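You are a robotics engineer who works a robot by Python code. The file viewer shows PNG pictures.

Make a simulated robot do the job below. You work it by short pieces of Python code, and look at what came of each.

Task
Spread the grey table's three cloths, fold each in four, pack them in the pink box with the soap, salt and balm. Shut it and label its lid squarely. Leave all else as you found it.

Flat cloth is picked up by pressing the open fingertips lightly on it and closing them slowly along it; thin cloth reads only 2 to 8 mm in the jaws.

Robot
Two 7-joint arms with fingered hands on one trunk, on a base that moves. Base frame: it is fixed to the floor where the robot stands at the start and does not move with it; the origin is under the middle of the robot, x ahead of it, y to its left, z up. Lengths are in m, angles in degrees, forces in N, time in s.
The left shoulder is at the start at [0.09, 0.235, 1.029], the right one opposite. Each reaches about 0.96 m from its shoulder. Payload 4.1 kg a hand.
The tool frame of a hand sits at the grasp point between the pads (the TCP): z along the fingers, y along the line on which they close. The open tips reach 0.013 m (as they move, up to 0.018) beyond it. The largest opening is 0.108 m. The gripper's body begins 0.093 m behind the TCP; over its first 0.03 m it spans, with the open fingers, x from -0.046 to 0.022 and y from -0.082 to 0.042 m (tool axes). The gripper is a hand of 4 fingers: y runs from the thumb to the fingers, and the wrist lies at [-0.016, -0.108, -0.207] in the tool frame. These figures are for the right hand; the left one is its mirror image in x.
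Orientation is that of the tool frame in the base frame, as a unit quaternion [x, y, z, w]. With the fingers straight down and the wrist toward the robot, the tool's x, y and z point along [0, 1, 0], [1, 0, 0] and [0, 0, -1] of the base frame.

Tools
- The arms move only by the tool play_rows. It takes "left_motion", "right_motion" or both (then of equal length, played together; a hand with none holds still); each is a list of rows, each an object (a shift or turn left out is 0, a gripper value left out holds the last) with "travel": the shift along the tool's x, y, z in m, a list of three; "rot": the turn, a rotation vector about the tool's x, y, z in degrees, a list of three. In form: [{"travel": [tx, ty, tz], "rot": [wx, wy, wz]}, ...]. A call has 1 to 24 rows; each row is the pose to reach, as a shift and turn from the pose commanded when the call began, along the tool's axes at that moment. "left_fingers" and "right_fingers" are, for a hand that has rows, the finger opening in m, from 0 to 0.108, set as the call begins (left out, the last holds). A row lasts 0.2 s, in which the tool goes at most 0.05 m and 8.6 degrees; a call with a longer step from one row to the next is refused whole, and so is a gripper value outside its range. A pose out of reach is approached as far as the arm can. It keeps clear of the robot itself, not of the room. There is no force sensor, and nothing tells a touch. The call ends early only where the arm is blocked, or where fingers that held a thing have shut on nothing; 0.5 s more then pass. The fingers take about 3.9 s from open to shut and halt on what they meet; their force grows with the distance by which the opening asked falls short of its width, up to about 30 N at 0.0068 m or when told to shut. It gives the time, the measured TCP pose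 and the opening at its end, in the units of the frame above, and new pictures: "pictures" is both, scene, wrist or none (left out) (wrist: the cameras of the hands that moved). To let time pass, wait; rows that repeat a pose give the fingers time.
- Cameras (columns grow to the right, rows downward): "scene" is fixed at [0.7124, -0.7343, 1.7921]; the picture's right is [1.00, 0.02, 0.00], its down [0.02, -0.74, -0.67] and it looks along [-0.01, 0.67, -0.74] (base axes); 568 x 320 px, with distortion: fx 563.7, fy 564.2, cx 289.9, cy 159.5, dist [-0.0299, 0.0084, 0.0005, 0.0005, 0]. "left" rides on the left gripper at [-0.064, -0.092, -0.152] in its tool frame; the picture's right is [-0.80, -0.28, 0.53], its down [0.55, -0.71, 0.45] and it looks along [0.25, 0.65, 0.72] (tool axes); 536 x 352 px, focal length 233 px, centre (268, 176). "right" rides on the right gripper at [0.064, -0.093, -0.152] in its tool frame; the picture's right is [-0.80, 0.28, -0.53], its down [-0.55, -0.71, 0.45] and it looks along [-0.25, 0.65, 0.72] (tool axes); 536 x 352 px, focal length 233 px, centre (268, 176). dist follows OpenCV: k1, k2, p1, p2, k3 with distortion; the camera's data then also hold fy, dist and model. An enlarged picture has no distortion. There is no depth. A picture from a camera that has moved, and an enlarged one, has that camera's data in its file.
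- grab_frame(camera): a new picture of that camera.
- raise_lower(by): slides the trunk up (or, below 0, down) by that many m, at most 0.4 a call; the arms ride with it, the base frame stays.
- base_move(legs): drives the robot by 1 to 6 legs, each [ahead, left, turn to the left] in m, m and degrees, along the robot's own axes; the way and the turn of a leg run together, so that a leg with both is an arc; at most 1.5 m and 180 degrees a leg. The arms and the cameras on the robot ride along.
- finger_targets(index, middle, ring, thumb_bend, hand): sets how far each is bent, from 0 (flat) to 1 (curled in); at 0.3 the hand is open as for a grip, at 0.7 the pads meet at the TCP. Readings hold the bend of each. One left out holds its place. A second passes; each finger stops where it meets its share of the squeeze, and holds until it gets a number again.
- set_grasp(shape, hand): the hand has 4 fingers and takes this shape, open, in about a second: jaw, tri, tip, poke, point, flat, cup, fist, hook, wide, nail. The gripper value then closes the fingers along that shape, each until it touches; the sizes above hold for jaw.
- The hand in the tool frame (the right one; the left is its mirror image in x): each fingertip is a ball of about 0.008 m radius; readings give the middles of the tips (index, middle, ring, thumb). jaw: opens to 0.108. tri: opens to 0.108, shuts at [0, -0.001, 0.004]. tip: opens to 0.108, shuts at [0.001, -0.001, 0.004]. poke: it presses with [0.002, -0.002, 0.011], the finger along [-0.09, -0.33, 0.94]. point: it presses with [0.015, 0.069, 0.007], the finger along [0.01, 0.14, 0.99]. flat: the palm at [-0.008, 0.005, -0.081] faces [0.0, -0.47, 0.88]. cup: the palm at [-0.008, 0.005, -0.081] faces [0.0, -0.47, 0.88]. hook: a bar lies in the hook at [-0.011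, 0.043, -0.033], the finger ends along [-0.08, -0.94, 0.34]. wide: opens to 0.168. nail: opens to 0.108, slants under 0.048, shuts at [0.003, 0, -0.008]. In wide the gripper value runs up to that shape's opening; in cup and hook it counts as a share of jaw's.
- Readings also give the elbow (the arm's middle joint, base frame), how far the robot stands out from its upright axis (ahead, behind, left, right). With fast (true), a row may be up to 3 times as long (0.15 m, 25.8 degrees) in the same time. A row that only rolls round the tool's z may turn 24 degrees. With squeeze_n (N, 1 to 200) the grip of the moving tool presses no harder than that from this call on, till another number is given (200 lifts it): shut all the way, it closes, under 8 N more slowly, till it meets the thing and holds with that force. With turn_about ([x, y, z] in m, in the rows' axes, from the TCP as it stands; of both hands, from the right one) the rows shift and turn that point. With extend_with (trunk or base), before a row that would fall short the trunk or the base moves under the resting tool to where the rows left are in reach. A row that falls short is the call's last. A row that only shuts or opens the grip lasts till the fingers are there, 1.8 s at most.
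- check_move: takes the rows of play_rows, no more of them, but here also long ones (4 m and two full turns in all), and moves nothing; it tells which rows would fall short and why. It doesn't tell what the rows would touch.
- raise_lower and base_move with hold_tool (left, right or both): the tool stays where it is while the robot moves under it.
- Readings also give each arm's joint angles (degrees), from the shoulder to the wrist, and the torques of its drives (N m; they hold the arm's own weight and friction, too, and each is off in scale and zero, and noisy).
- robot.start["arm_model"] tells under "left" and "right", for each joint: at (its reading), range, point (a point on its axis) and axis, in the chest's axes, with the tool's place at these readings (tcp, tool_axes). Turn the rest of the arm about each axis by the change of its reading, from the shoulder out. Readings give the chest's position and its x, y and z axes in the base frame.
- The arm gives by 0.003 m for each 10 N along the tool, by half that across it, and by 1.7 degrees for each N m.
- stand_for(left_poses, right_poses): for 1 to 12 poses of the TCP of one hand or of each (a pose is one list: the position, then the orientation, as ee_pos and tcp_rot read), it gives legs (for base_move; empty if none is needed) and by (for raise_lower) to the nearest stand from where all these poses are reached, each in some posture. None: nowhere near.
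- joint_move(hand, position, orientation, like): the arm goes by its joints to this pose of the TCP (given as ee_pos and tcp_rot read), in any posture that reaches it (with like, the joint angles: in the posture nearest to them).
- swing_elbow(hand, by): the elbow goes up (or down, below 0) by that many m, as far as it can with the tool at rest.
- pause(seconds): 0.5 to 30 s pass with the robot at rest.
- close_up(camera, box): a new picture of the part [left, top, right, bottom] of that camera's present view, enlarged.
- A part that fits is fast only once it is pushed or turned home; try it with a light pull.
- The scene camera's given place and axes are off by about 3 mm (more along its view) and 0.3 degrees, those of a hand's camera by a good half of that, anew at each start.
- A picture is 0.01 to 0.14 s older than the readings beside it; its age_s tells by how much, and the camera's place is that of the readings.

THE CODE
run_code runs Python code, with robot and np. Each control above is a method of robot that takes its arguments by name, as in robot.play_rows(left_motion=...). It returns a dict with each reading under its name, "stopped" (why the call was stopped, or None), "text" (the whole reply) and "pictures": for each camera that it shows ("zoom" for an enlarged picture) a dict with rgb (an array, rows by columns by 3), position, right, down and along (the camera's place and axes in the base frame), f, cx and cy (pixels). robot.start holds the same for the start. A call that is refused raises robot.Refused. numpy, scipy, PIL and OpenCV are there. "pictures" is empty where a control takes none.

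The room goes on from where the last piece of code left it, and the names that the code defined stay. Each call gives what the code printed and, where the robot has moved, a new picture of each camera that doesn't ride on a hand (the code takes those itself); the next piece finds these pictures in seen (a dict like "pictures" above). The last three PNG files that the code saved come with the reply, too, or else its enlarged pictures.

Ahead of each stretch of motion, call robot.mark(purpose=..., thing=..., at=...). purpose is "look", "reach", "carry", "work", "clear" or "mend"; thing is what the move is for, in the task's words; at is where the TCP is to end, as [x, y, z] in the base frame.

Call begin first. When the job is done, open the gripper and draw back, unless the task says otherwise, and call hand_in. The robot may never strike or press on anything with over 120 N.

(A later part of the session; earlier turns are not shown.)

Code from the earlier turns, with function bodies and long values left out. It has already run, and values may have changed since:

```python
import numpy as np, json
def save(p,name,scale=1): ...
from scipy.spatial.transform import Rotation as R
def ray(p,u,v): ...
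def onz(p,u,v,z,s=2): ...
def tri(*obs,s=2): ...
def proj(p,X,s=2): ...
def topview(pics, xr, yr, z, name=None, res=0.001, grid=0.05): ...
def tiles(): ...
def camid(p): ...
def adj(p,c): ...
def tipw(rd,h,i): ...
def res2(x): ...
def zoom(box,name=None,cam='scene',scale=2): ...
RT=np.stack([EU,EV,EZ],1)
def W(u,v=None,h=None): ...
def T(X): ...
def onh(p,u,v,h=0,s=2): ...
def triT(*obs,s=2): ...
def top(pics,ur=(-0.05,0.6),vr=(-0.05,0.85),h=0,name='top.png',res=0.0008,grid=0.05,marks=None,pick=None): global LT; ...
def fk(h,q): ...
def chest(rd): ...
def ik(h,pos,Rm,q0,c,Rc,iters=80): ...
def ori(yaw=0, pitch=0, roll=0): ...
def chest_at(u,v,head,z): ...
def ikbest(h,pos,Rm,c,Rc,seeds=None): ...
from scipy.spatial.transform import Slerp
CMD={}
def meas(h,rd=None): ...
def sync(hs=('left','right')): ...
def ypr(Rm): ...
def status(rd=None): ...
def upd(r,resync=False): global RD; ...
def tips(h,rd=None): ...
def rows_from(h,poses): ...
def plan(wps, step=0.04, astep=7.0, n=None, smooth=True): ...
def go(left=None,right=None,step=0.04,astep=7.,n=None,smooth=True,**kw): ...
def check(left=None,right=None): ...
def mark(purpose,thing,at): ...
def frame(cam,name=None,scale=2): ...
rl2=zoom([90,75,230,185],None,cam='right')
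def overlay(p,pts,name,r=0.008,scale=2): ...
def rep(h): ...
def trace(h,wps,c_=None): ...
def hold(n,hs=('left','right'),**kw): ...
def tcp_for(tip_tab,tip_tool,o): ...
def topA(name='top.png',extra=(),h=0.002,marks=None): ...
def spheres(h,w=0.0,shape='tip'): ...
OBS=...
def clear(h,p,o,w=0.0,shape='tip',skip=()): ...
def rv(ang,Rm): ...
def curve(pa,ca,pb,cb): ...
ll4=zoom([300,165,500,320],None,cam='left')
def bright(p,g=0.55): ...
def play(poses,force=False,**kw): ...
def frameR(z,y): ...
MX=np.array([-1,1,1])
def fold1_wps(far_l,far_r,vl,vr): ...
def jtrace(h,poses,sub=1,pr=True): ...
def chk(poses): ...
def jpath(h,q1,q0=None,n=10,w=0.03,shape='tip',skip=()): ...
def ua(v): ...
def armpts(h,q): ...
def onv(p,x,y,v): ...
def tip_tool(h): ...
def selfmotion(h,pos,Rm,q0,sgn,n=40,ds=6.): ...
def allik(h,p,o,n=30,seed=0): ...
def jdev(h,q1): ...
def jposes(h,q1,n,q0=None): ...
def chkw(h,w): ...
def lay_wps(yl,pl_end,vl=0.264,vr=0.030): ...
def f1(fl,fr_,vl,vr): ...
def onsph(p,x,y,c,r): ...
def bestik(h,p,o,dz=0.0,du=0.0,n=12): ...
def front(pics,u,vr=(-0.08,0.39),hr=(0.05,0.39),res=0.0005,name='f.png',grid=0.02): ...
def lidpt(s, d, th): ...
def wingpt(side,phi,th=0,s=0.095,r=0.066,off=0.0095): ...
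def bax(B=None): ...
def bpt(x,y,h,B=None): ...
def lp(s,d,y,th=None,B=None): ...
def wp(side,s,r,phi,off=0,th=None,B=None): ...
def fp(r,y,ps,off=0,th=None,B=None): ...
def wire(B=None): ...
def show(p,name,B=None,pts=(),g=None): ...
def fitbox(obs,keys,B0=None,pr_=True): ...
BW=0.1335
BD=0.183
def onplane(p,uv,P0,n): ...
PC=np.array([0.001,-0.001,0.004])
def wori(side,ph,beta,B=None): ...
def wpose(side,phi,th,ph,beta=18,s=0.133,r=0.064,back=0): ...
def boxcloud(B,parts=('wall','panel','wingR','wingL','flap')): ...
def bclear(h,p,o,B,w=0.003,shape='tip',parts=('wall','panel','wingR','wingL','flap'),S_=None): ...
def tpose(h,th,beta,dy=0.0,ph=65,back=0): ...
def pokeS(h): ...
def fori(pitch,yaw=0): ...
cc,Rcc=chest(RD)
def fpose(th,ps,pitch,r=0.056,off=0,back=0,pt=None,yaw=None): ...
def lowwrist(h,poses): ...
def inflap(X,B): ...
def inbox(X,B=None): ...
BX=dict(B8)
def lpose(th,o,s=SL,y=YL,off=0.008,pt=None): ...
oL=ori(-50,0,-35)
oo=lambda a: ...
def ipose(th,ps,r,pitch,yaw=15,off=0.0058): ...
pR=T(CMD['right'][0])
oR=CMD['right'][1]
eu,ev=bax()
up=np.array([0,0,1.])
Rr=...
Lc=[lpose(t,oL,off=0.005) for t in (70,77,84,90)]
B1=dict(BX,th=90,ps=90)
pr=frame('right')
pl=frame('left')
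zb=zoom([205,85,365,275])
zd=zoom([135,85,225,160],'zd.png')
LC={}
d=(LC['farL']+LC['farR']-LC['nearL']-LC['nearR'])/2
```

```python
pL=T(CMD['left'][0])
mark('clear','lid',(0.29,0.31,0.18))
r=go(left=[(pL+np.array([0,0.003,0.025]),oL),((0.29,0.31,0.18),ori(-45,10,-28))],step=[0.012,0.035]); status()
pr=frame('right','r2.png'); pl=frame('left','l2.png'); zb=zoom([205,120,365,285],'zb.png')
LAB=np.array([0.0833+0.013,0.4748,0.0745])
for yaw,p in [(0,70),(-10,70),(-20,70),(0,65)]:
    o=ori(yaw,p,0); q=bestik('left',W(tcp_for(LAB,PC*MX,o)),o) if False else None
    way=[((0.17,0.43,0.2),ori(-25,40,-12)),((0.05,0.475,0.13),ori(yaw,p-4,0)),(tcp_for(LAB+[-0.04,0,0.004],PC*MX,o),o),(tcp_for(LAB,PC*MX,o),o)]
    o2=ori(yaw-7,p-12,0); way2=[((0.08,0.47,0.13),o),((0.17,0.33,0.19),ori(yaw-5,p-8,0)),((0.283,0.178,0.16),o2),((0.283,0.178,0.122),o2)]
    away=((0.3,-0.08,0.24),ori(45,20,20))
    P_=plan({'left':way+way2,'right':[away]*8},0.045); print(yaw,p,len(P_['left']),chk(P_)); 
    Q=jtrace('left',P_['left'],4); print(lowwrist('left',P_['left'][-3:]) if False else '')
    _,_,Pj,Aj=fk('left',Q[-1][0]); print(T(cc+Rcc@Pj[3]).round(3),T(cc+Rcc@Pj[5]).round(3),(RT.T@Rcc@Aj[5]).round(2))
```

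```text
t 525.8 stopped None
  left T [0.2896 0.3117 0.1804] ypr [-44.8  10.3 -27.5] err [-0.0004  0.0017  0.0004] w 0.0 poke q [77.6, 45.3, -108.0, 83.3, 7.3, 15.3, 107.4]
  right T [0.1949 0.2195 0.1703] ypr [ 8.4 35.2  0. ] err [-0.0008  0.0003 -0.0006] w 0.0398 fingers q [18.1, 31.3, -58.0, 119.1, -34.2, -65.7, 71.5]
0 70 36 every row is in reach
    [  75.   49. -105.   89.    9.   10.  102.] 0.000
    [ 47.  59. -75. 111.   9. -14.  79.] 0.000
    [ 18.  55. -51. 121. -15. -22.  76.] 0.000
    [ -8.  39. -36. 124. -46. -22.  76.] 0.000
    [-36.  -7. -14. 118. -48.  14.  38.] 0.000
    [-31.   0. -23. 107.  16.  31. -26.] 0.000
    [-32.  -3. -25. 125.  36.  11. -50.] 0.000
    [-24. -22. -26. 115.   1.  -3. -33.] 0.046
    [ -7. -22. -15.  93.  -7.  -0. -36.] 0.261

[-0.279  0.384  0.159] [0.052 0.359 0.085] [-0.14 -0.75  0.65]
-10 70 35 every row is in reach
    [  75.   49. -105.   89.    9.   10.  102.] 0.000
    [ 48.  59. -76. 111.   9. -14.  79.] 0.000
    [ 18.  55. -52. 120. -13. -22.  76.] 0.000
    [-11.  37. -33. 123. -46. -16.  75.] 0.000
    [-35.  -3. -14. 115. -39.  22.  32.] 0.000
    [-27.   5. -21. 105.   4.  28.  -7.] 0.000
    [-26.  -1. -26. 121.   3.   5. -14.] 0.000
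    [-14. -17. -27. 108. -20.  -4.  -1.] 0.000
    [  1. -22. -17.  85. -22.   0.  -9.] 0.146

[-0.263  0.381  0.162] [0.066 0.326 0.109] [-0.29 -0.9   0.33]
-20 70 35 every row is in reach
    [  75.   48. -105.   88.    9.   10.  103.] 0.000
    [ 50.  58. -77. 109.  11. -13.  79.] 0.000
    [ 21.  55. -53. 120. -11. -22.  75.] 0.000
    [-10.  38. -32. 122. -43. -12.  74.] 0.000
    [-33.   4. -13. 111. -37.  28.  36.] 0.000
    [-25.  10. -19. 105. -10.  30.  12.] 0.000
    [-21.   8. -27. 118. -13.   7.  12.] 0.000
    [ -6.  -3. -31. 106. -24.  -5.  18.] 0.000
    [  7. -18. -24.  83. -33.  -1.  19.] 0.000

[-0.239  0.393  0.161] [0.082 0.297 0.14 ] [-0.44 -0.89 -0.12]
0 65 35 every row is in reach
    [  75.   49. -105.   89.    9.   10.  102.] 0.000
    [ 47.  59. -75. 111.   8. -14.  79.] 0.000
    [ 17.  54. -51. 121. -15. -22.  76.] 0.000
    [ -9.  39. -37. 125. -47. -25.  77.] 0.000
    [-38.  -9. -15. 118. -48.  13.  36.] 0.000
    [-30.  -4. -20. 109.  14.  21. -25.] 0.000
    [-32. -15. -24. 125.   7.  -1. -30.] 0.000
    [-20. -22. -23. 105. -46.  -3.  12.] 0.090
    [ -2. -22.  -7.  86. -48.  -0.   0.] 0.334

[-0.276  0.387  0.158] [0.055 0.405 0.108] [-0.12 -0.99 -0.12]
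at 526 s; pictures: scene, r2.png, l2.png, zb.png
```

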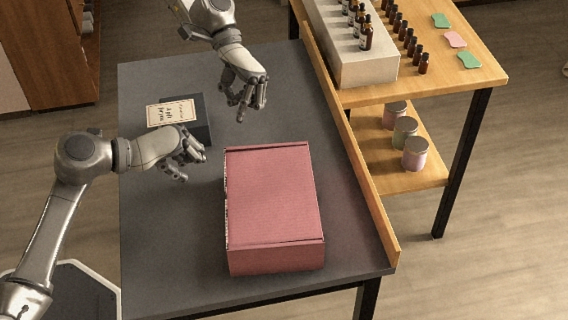

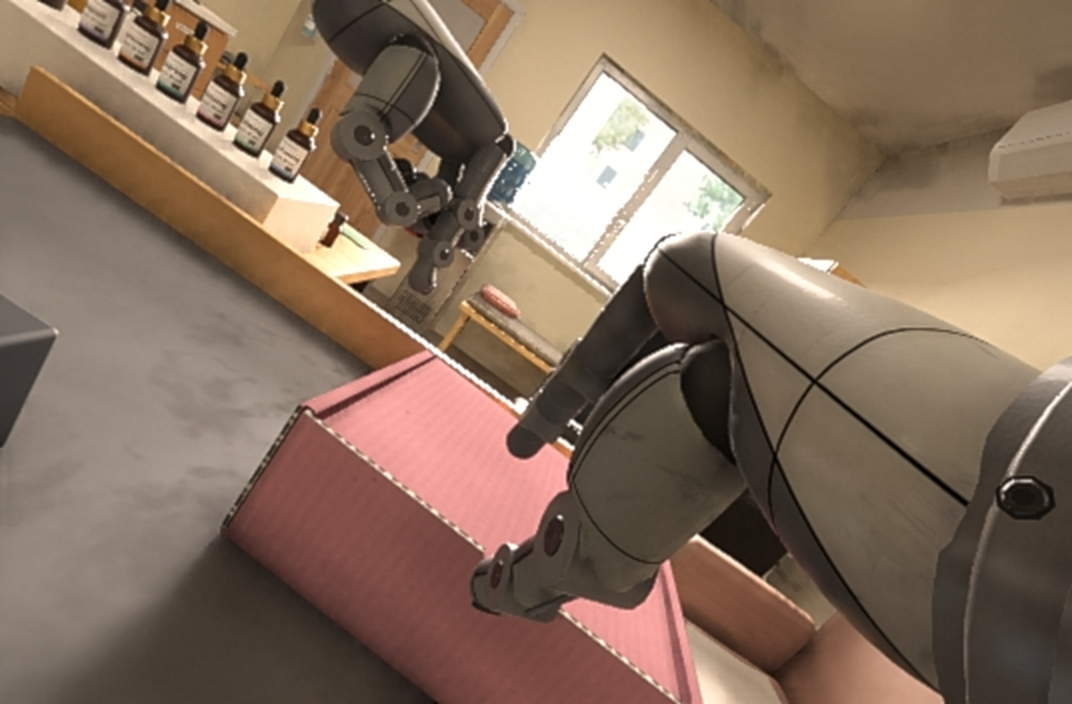

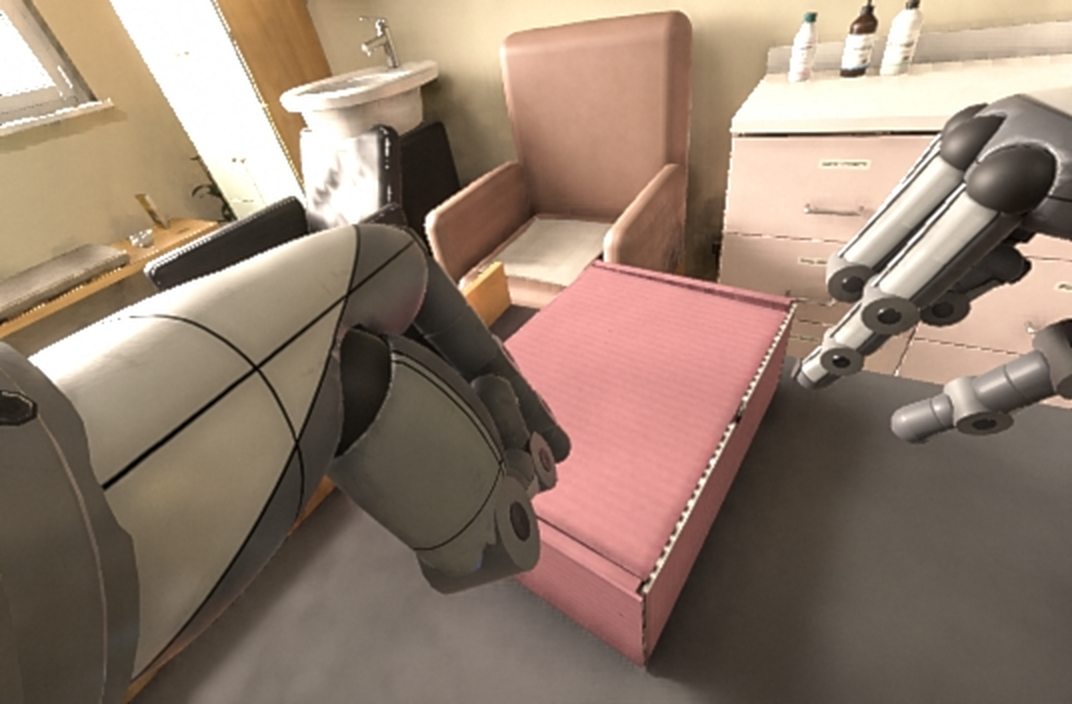

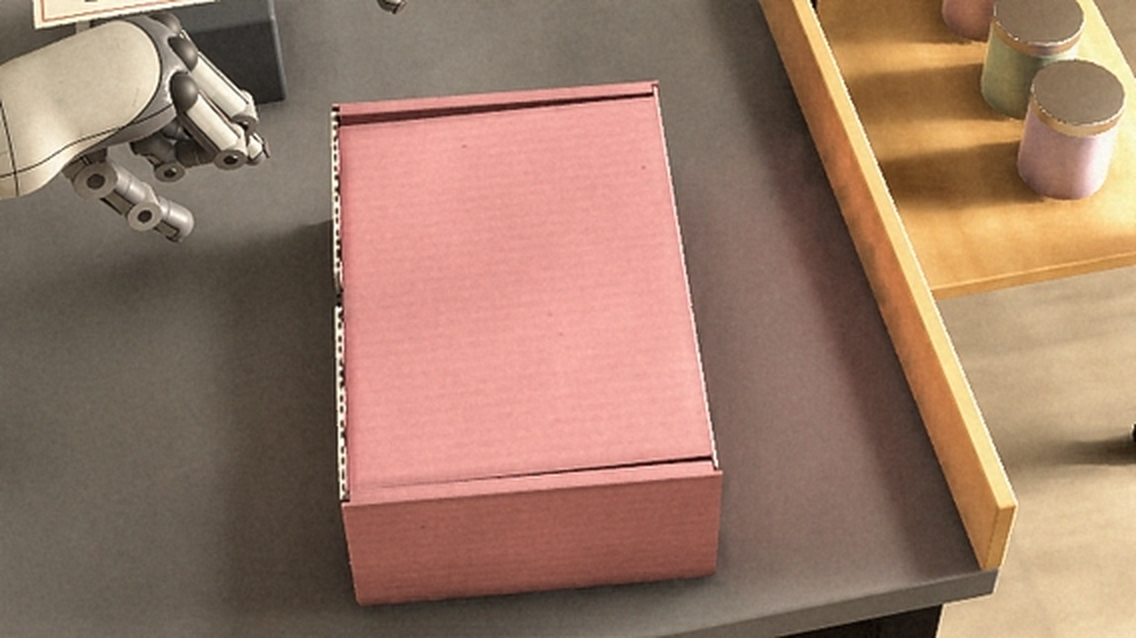

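```python
def lori(yaw,pitch,sw=-25): return ori(yaw,pitch,0)@R.from_rotvec([0,np.radians(sw),0]).as_matrix()
print((RT.T@lori(0,70))[:,2].round(2),(RT.T@lori(0,70))[:,1].round(2))
PCL=np.array([-0.001,-0.001,0.0035])
oP=lori(0.4,70); 
slP=Slerp([0,1],R.from_matrix([CMD['left'][1],oP]))
La=[((0.17,0.41,0.19),slP(0.5).as_matrix()),((0.055,0.47,0.13),slP(0.95).as_matrix()),(tcp_for(LAB+[-0.04,0,0.002],PCL,oP),oP)]
oRp=ori(45,5,30); Rw=[((0.25,0.14,0.21),ori(20,25,10)),((0.31,0.08,0.2),ori(38,10,24)),((0.345,0.07,0.19),oRp)]
o2=lori(-6.8,57); Lb2=[(tcp_for(LAB,PCL,oP),oP),((0.085,0.475,0.125),oP),((0.17,0.33,0.19),lori(-4,62)),((0.283,0.178,0.16),o2),((0.283,0.178,0.122),o2)]
P_=plan({'left':La+Lb2,'right':Rw+[Rw[-1]]*5},0.04); print(len(P_['left']),chk(P_)); Q=jtrace('left',P_['left'],3)
OBS['box']=None; del OBS['box']
print({k:v for k,v in OBS.items()})
P1=plan({'left':La,'right':Rw},0.04)
for p,o in P1['left'][::2]: print(T(p).round(3),clear('left',T(p),o,w=0.06,skip=('salt','balm','soap','lid','wings')))
```

```text
[ 0.85 -0.42 -0.31] [ 0.34 -0.    0.94]
26 every row is in reach
    [  71.   51. -100.   93.    9.    6.   98.] 0.000
    [ 33.  57. -64. 113.  -3. -13.  80.] 0.000
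    [ -3.  43. -36. 119. -29.  -8.  73.] 0.000
    [-28.  12. -16. 113. -37.  23.  51.] 0.000
    [-26.   8. -17.  98. -13.  39.  24.] 0.000
    [-25.  13. -21. 112.  -7.  22.  20.] 0.000
    [-15.   4. -28. 115. -12.   2.  20.] 0.000
    [ -3.  -9. -28. 100. -18.  -3.  21.] 0.000
    [  7. -18. -23.  82. -17.   0.  17.] 0.000
{'table': ((0, 0, -0.028), (0.55, 0.8, 0)), 'boxF': ((0.262, 0.021, 0), (0.266, 0.29, 0.096)), 'boxL': ((0.262, 0.279, 0), (0.447, 0.29, 0.096)), 'boxR': ((0.262, 0.021, 0), (0.447, 0.032, 0.096)), 'lid': ((0.444, 0.021, 0), (0.45, 0.29, 0.36)), 'wings': ((0.444, -0.055, 0.1), (0.45, 0.365, 0.27)), 'disp': ((0.09, 0.415, 0), (0.226, 0.535, 0.078)), 'salt': ((0.044, 0.307, 0), (0.096, 0.38, 0.031)), 'balm': ((0.128, 0.335, 0), (0.18, 0.387, 0.027)), 'soap': ((0.22, 0.655, 0), (0.3, 0.74, 0.03)), 'rail': ((0.538, 0, 0), (0.55, 0.8, 0.07)), 'shop': ((0.56, 0.42, 0), (0.9, 1.2, 0.22))}
[0.269 0.331 0.185] [(0.087, 'boxL', 0), (0.092, 'boxF', 0)]
[0.225 0.37  0.189] [(0.087, 'disp', 4), (0.112, 'boxF', 0)]
[0.181 0.403 0.19 ] [(0.078, 'disp', 4), (0.149, 'boxF', 0)]
[0.128 0.432 0.183] [(0.065, 'disp', 4), (0.146, 'table', 5)]
[0.072 0.458 0.156] [(0.047, 'disp', 4), (0.112, 'table', 5)]
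[0.054 0.473 0.114] [(0.038, 'disp', 4), (0.065, 'table', 5)]
at 526 s; pictures: scene
```

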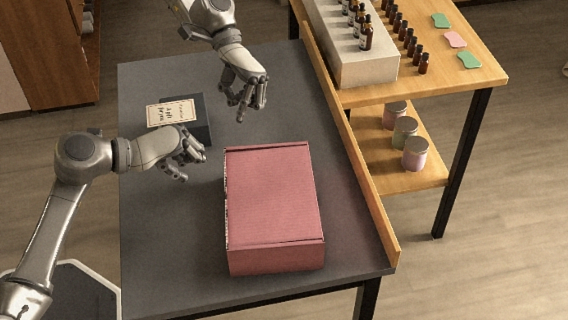

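```python
mark('reach','label',La[-1][0])
upd(robot.set_grasp(shape='tip',hand='left')); upd(robot.set_grasp(shape='poke',hand='right'))
P1=plan({'left':La,'right':Rw},[0.045,0.04,0.025],8.)
r=play(P1,lf=0.028); status(); print(tips('left')[[0,3]],tip_tool('left')[[0,3]])
pl=frame('left'); pr=frame('right','r2.png'); overlay(pl,list(LC.values()),'l2.png',r=0.001); zd=zoom([100,70,230,170],'zd.png')
```

```text
t 532.5 stopped None
  left T [0.0544 0.4781 0.0776] ypr [ -0.3  70.3 -24.2] err [ 0.0003  0.001  -0.0008] w 0.0252 tip q [-28.3, 2.6, -10.6, 96.4, -25.7, 43.5, 33.1]
  right T [0.346  0.0709 0.1885] ypr [45.2  5.2 29.9] err [ 0.001   0.0009 -0.0015] w 0.0 poke q [50.8, 44.1, -35.8, 67.9, 103.6, -68.0, -20.8]
[[0.0642 0.4756 0.096 ]
 [0.049  0.478  0.0549]] [[-0.001   0.0206  0.0038]
 [ 0.0009 -0.0232  0.0024]]
at 532 s; pictures: scene, r2.png, l2.png, zd.png
```

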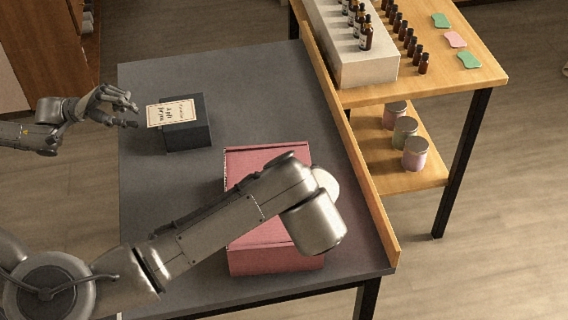

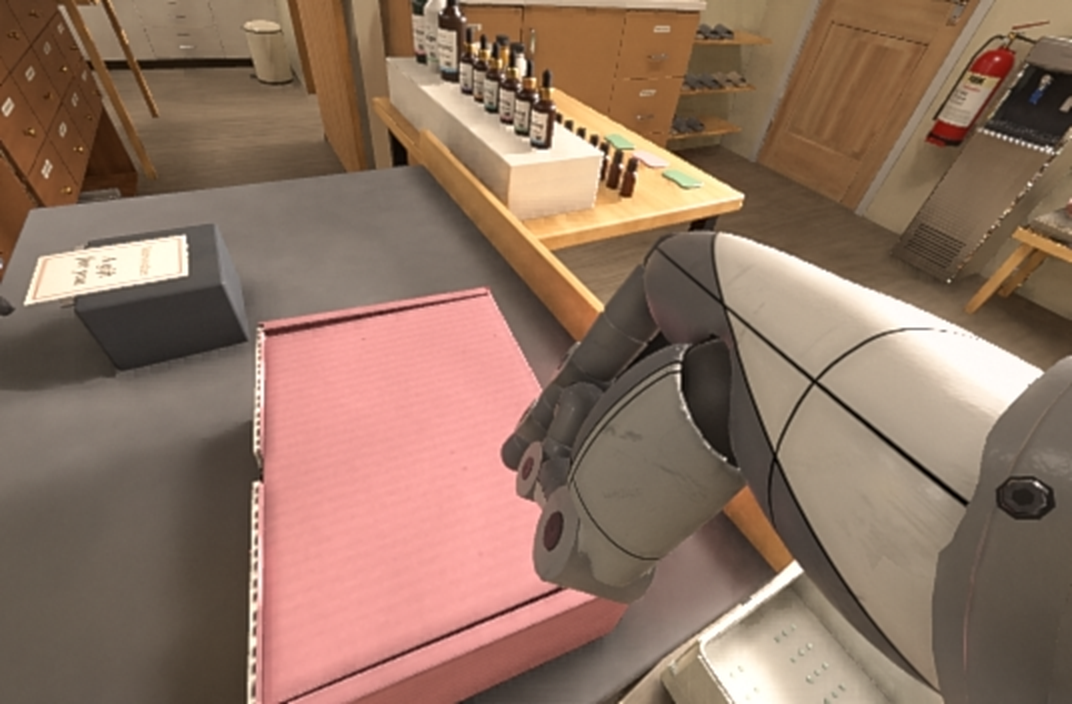

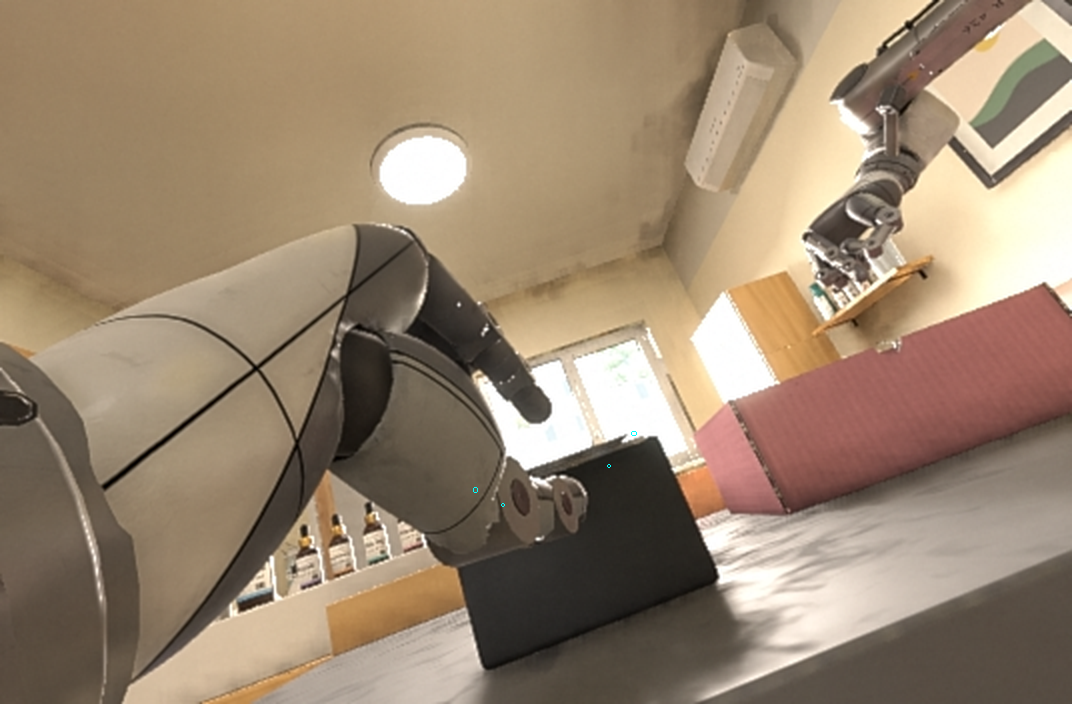

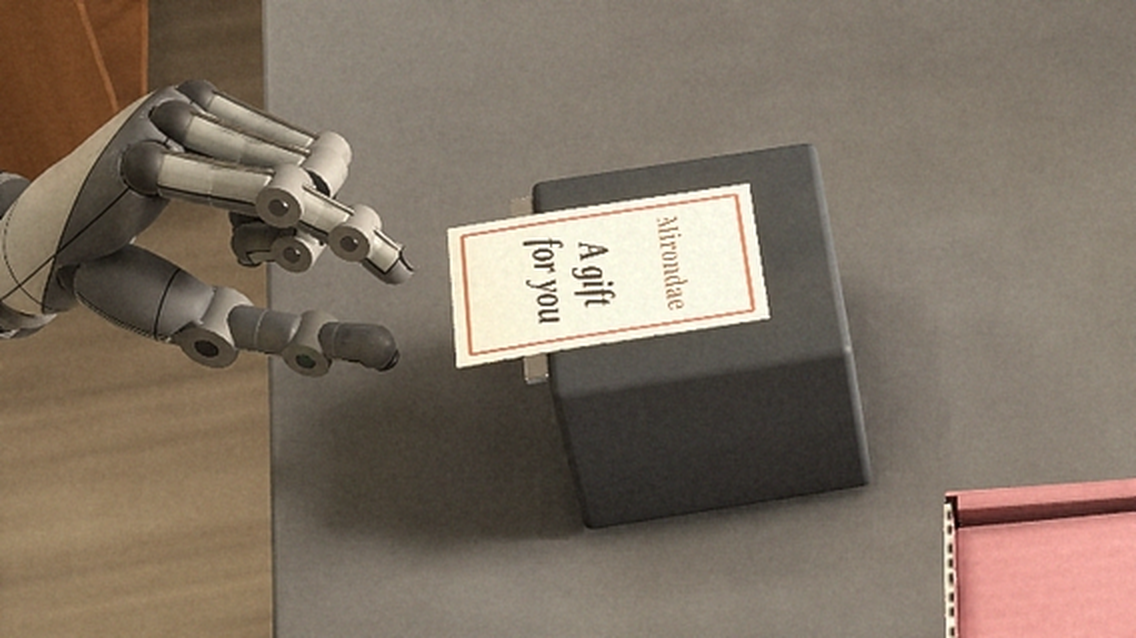

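```python
zl=zoom([240,185,345,265],None,cam='left'); overlay(dict(zl,rgb=(255*(zl['rgb']/255.)**0.7).astype(np.uint8)),list(LC.values())+[(0.1075,0.4239,0.073)],'zl.png',r=0.0006)
print(T(zl['position']))
```

```text
[-0.132   0.4828  0.0461]
at 532 s; pictures: zl.png
```

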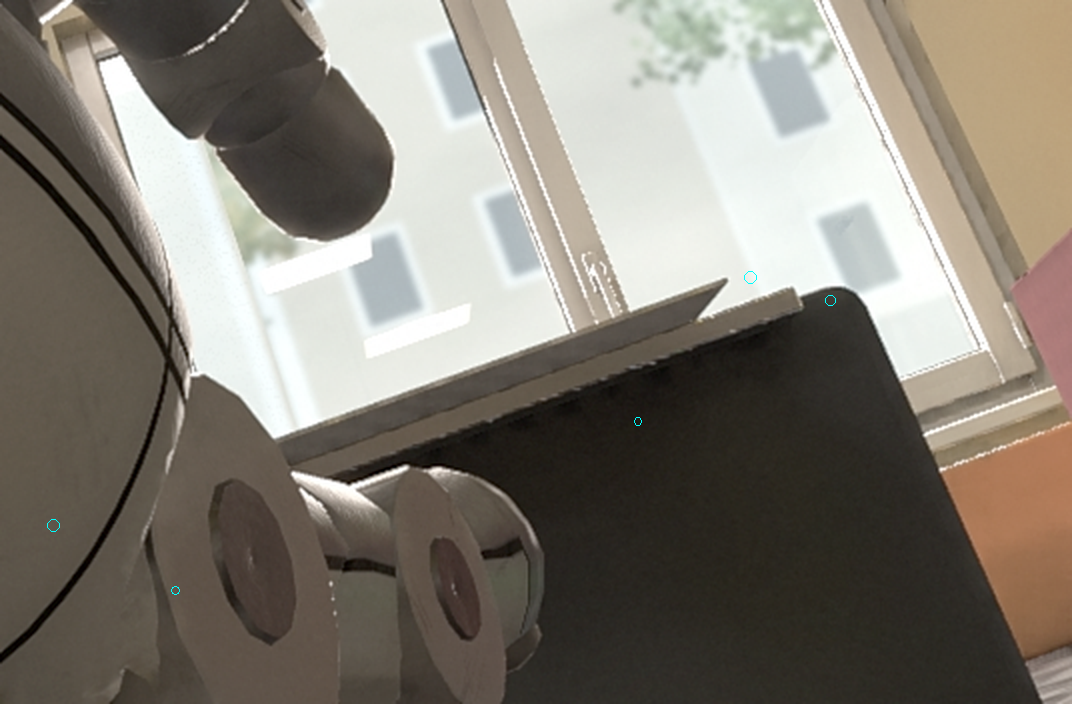

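```python
LAB=np.array([0.0965,0.4762,0.0757])
mark('reach','label',LAB)
r=go(left=[(tcp_for(LAB,PCL,oP),oP)],step=0.014); 
r=hold(1,('left',),lf=0,squeeze_n=10); status(); print(tips('left')[[0,3]],tip_tool('left')[[0,3]])
zl=zoom([220,165,365,285],None,cam='left'); save(bright(zl,0.7),'zl.png',2); zd=zoom([110,75,220,160],'zd.png')
```

```text
t 535.9 stopped None
  left T [0.0942 0.4797 0.0773] ypr [ -0.1  70.4 -24.3] err [ 0.      0.0012 -0.0003] w 0.0 tip q [-22.9, 4.3, -11.7, 94.1, -21.5, 40.2, 30.9]
  right T [0.3461 0.0709 0.1884] ypr [45.   5.2 29.9] err [ 0.0011  0.0009 -0.0016] w 0.0 poke q [50.8, 44.1, -35.8, 68.0, 103.6, -68.0, -20.8]
[[0.0979 0.4751 0.0804]
 [0.0934 0.4778 0.0691]] [[-0.0032  0.0042  0.0041]
 [-0.001  -0.008   0.0026]]
at 536 s; pictures: scene, zl.png, zd.png
```

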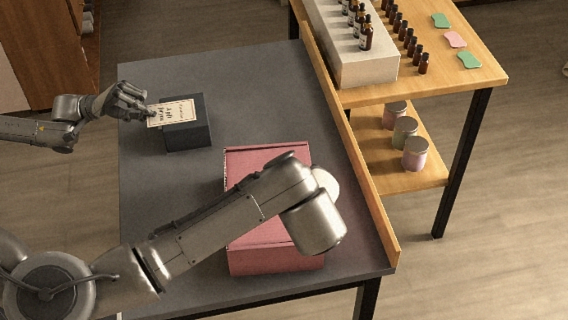

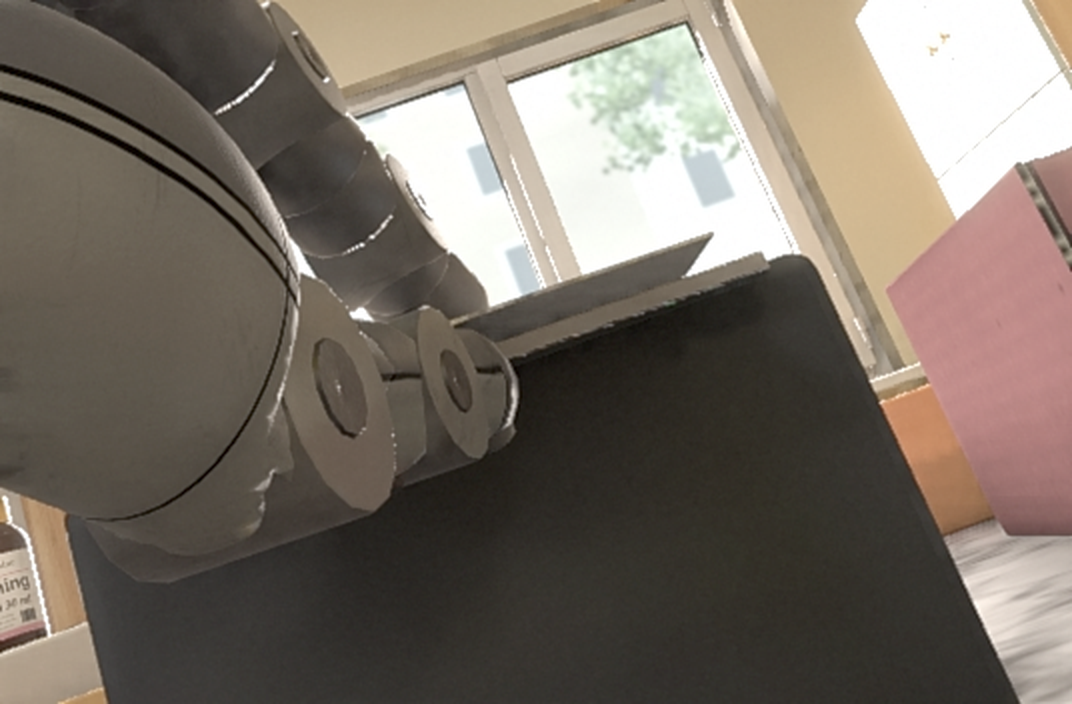

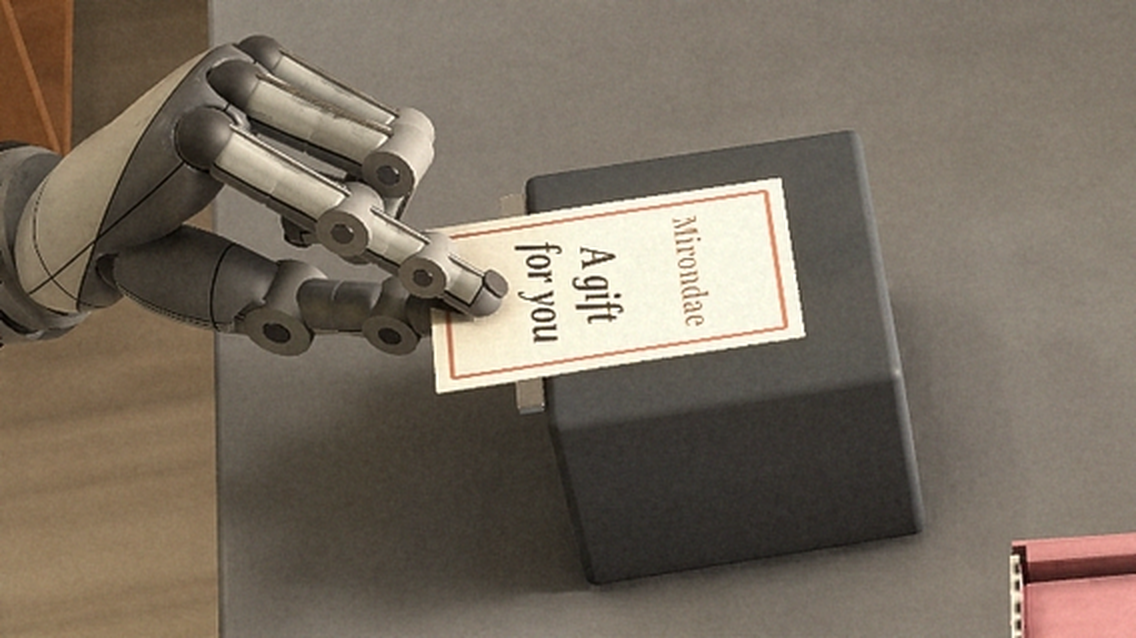

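```python
mark('carry','label',(0.283,0.178,0.122))
r=go(left=[(tcp_for(LAB+[-0.002,0,0.018],PCL,oP),oP)],step=0.005); status(); print(tips('left')[[0,3]],tip_tool('left')[[0,3]])
zl=zoom([220,165,365,285],None,cam='left'); save(bright(zl,0.7),'zl.png',2); zd=zoom([110,75,220,160],'zd.png'); zr=zoom([0,90,150,200],'zr.png',cam='right')
```

```text
t 537.1 stopped None
  left T [0.0916 0.4789 0.0949] ypr [ -0.6  70.2 -23.9] err [-0.0007  0.0004 -0.0007] w 0.0 tip q [-24.1, 4.8, -12.2, 98.0, -22.4, 37.4, 32.2]
  right T [0.3461 0.0707 0.1883] ypr [45.   5.2 29.9] err [ 0.0011  0.0007 -0.0017] w 0.0 poke q [50.8, 44.1, -35.8, 67.9, 103.6, -68.0, -20.8]
[[0.0948 0.4751 0.0977]
 [0.0907 0.477  0.0867]] [[-0.0026  0.0037  0.0035]
 [-0.001  -0.008   0.0026]]
at 537 s; pictures: scene, zl.png, zd.png, zr.png
```

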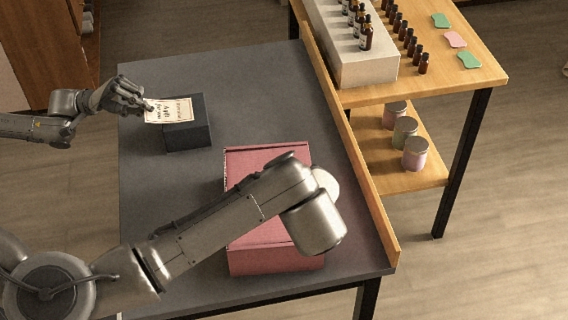

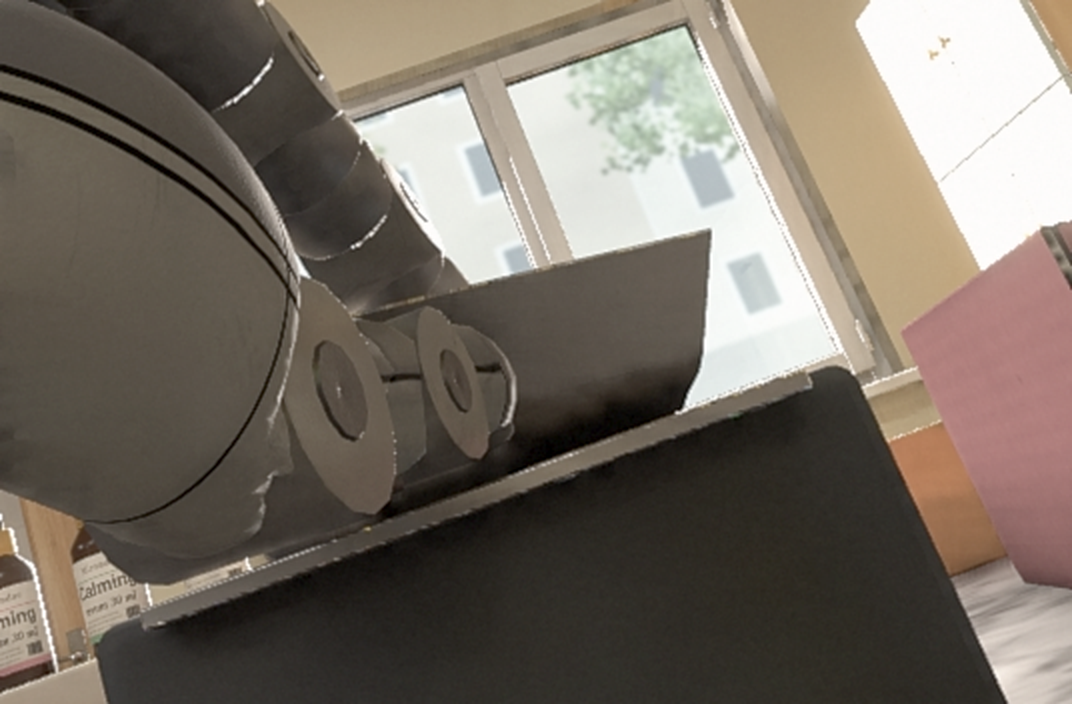

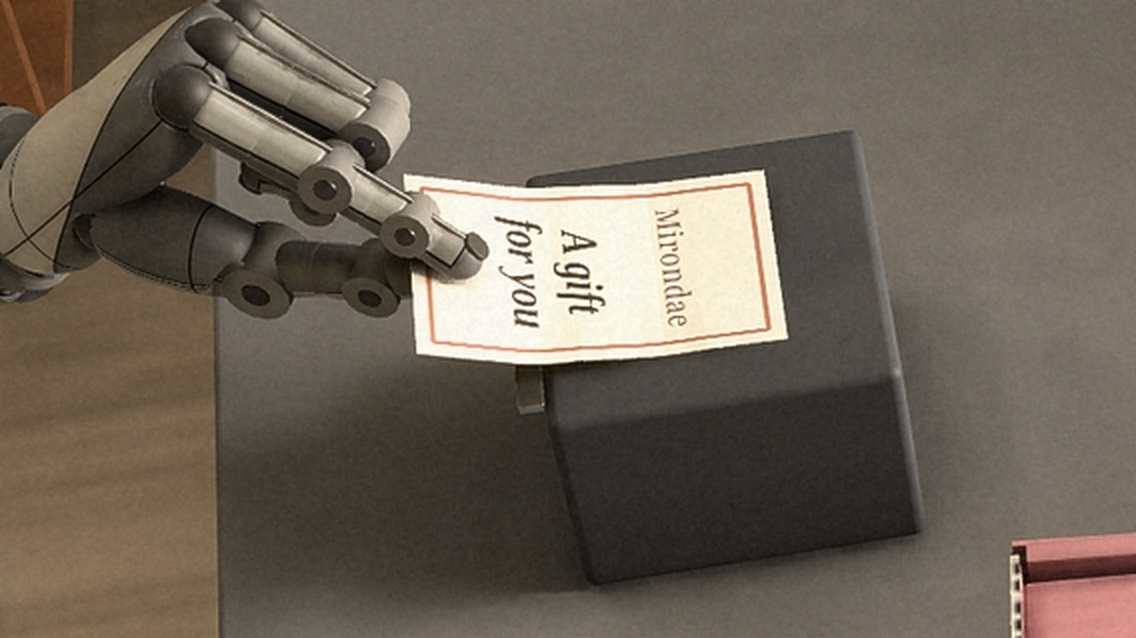

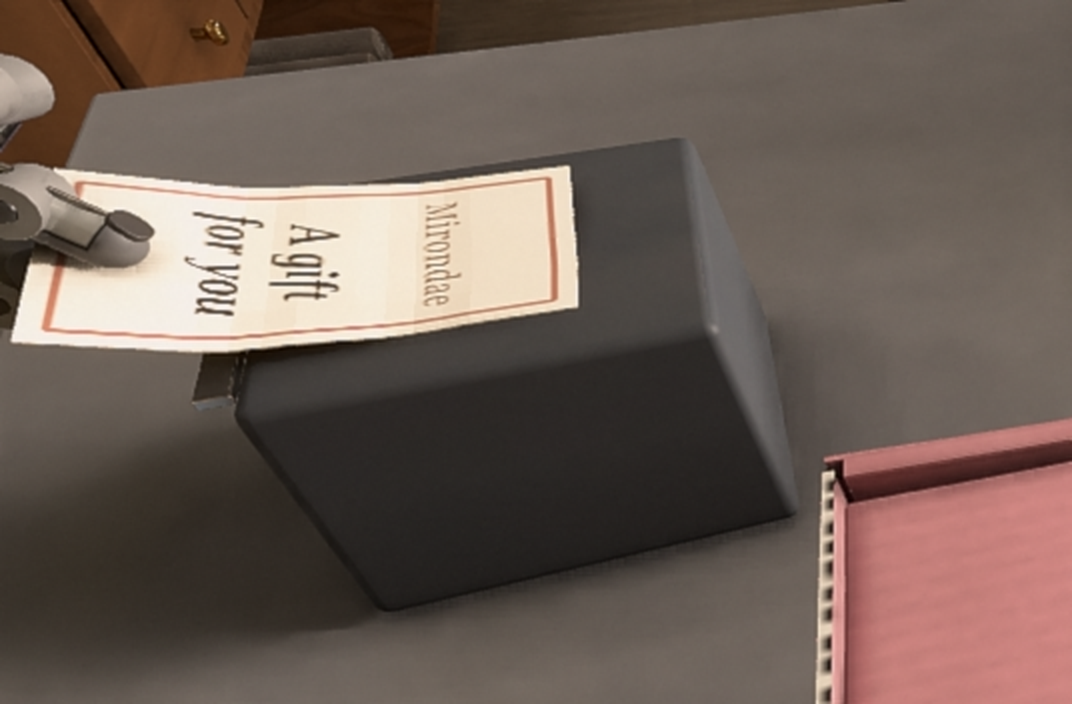

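```python
r=go(left=[((0.092,0.478,0.135),oP),((0.105,0.45,0.185),lori(-1,70)),((0.14,0.39,0.205),lori(-3,68))],step=[0.015,0.025,0.03]); status(); print(tips('left')[[0,3]],tip_tool('left')[[0,3]])
pl=frame('left','l2.png'); zd=zoom([120,50,250,165],'zd.png'); pr=frame('right','r2.png')
```

```text
t 539.3 stopped None
  left T [0.1392 0.389  0.2046] ypr [ -4.1  68.  -23.8] err [-0.0008 -0.001  -0.0004] w 0.0 tip q [-17.4, 4.9, -22.9, 113.7, -29.8, 11.9, 38.7]
  right T [0.3459 0.0704 0.1886] ypr [45.   5.2 29.9] err [ 0.0009  0.0004 -0.0014] w 0.0 poke q [50.7, 44.2, -35.8, 68.2, 103.5, -67.9, -20.7]
[[0.1423 0.385  0.2072]
 [0.1379 0.3871 0.1964]] [[-0.0026  0.0037  0.0035]
 [-0.001  -0.008   0.0026]]
at 539 s; pictures: scene, l2.png, zd.png, r2.png
```

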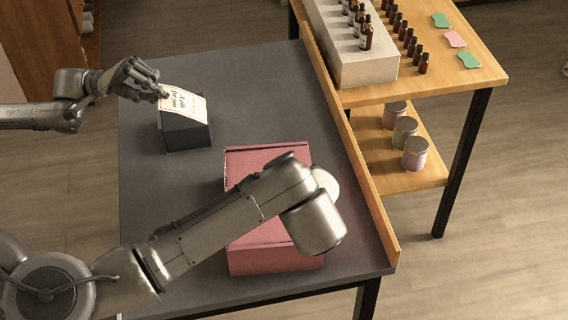

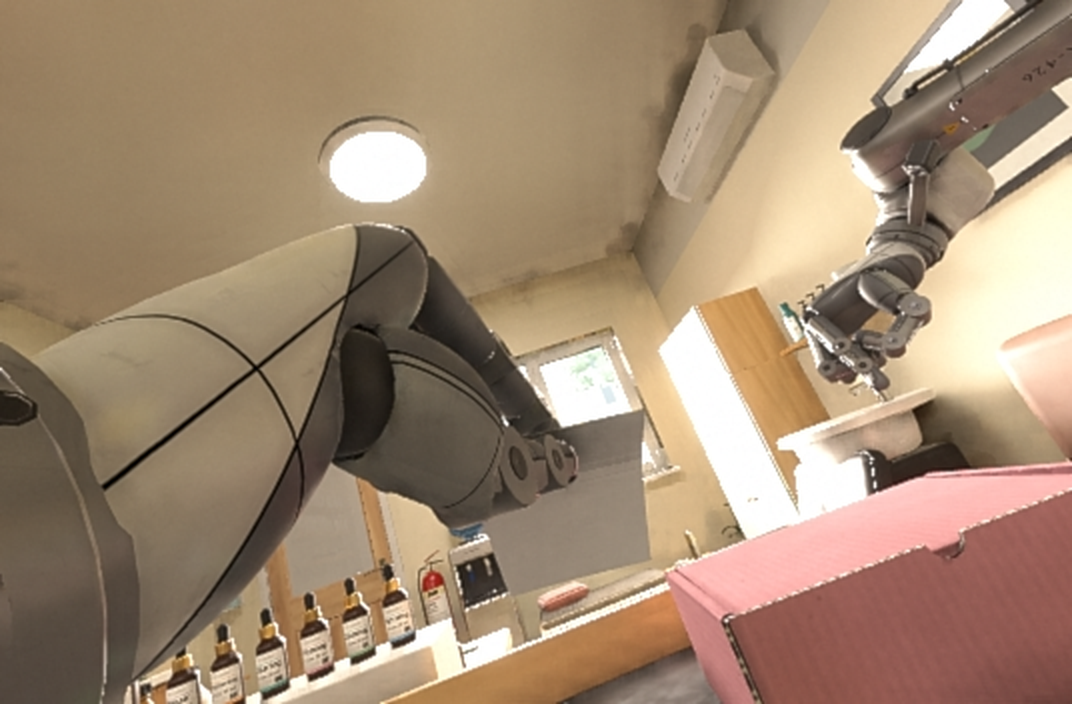

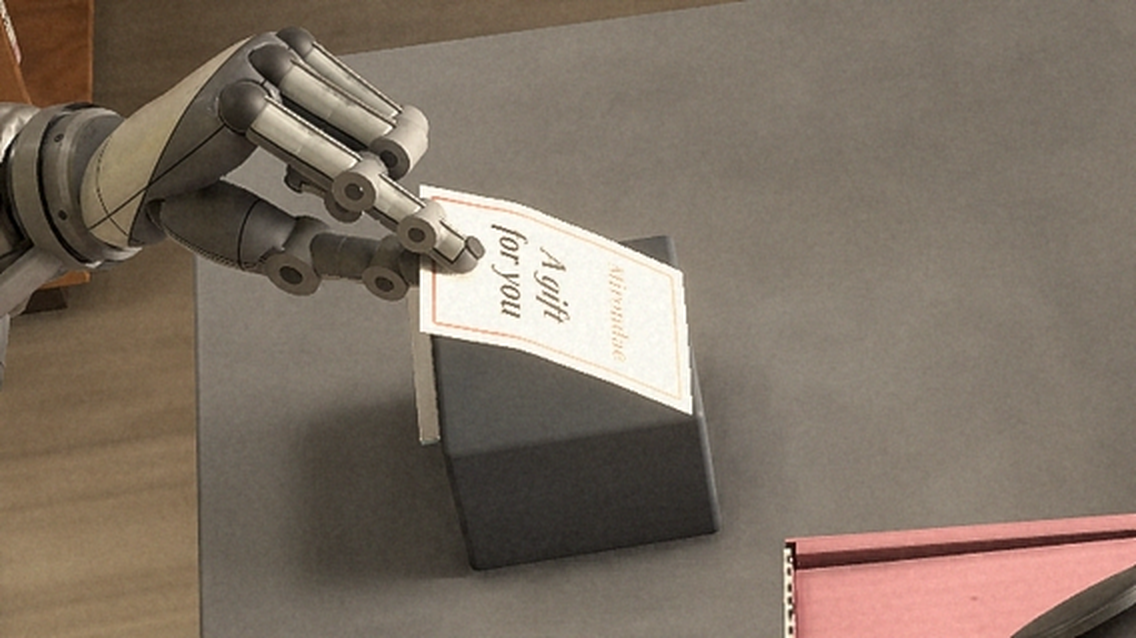

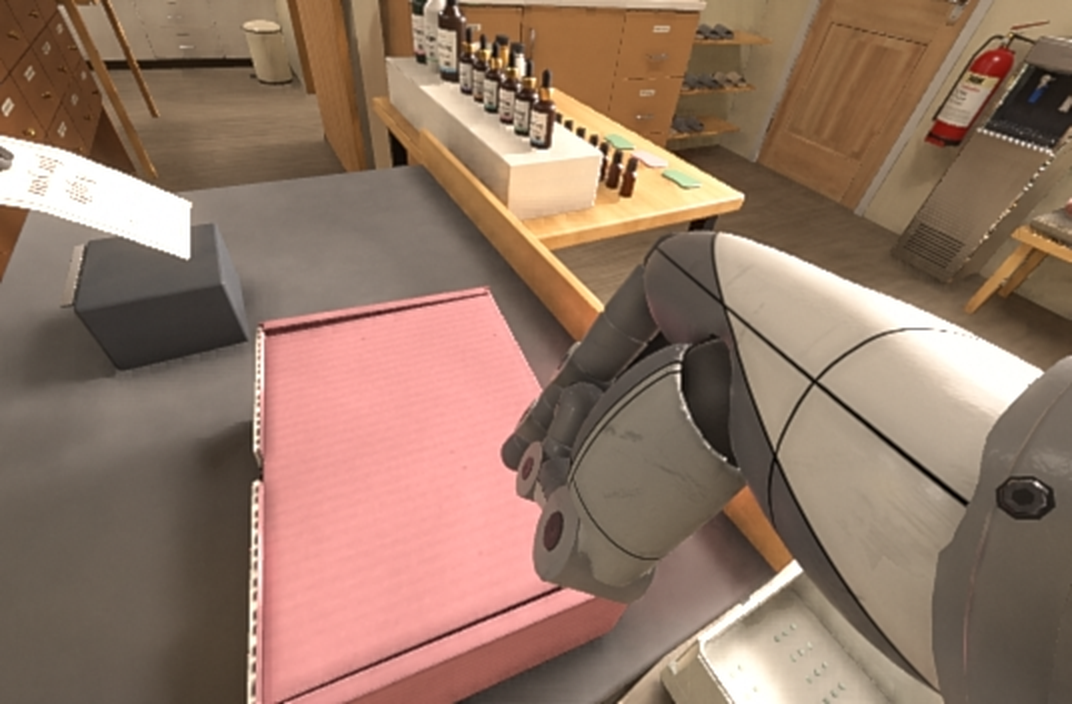

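```python
def labcorners(d):
    out={}
    for n,ob in d.items():
        X,r_=triT(*ob); out[n]=X; print(n,X.round(4),r_)
    return out
L1=labcorners({'nearR':[(zd,420,331),(pl,643,409)],'farR':[(zd,692,413),(pl,649,559),(pr,190,259)],'farL':[(zd,682,271),(pl,510,596),(pr,191,203)]})
e=L1['farL']-L1['farR']; print('far edge yaw',np.degrees(np.arctan2(-e[0],e[1])),'roll',np.degrees(np.arctan2(e[2],e[1])),np.linalg.norm(e))
e=L1['farR']-L1['nearR']; print('side yaw',np.degrees(np.arctan2(e[1],e[0])),'slope',np.degrees(np.arctan2(e[2],np.hypot(e[0],e[1]))),np.linalg.norm(e))
zr=zoom([110,130,330,352],'zr.png',cam='right')
obs=[(pr,lambda B:bpt(-BD,BW,0.096,B),(258,324)),(pr,lambda B:bpt(0,BW,0.096,B),(489,288)),(pl,lambda B:bpt(-BD,BW,0.096,B),(724,616)),(pl,lambda B:bpt(0,BW,0.096,B),(668,570)),(zd,lambda B:bpt(-BD,BW,0.096,B),(784,542)),
(zb,lambda B:bpt(-BD,BW,0.096,B),(332,105)),(zb,lambda B:bpt(0,BW,0.096,B),(659,81)),(zb,lambda B:bpt(0,-BW,0.096,B),(723,470)),(zb,lambda B:bpt(-BD,-BW,0.096,B),(341,503)),(zb,lambda B:bpt(-BD,-BW,0,B),(357,604)),(zb,lambda B:bpt(0,-BW,0,B),(716,576))]
B9=fitbox(obs,['c','yaw'],dict(BX,th=91.5,ps=90,fr=90,fl=90))
```

```text
nearR [0.1266 0.3493 0.2042] [0.0006, 0.0006]
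farR [0.2203 0.3484 0.1407] [0.0007, 0.0016, 0.0023]
farL [0.2254 0.4241 0.1475] [0.0012, 0.0013, 0.0023]
far edge yaw -3.8949141383737826 roll 5.174075965080115 0.07613722386993735
side yaw -0.5417733182144071 slope -34.12806099450607 0.11322934856664188
{'c': array([0.4151, 0.1612]), 'yaw': np.float64(-6.7557), 'th': np.float64(91.5), 'fr': np.int64(90), 'fl': np.int64(90), 'ps': np.int64(90)}
[[1.1, -2.5], [-1.6, -2.7], [-0.0, 1.3], [-0.7, 2.2], [1.2, -0.2], [0.8, 0.8], [-2.6, 0.8], [-2.5, 1.3], [1.0, 0.8], [1.5, 1.7], [-2.6, 0.2]]
at 539 s; pictures: zr.png
```

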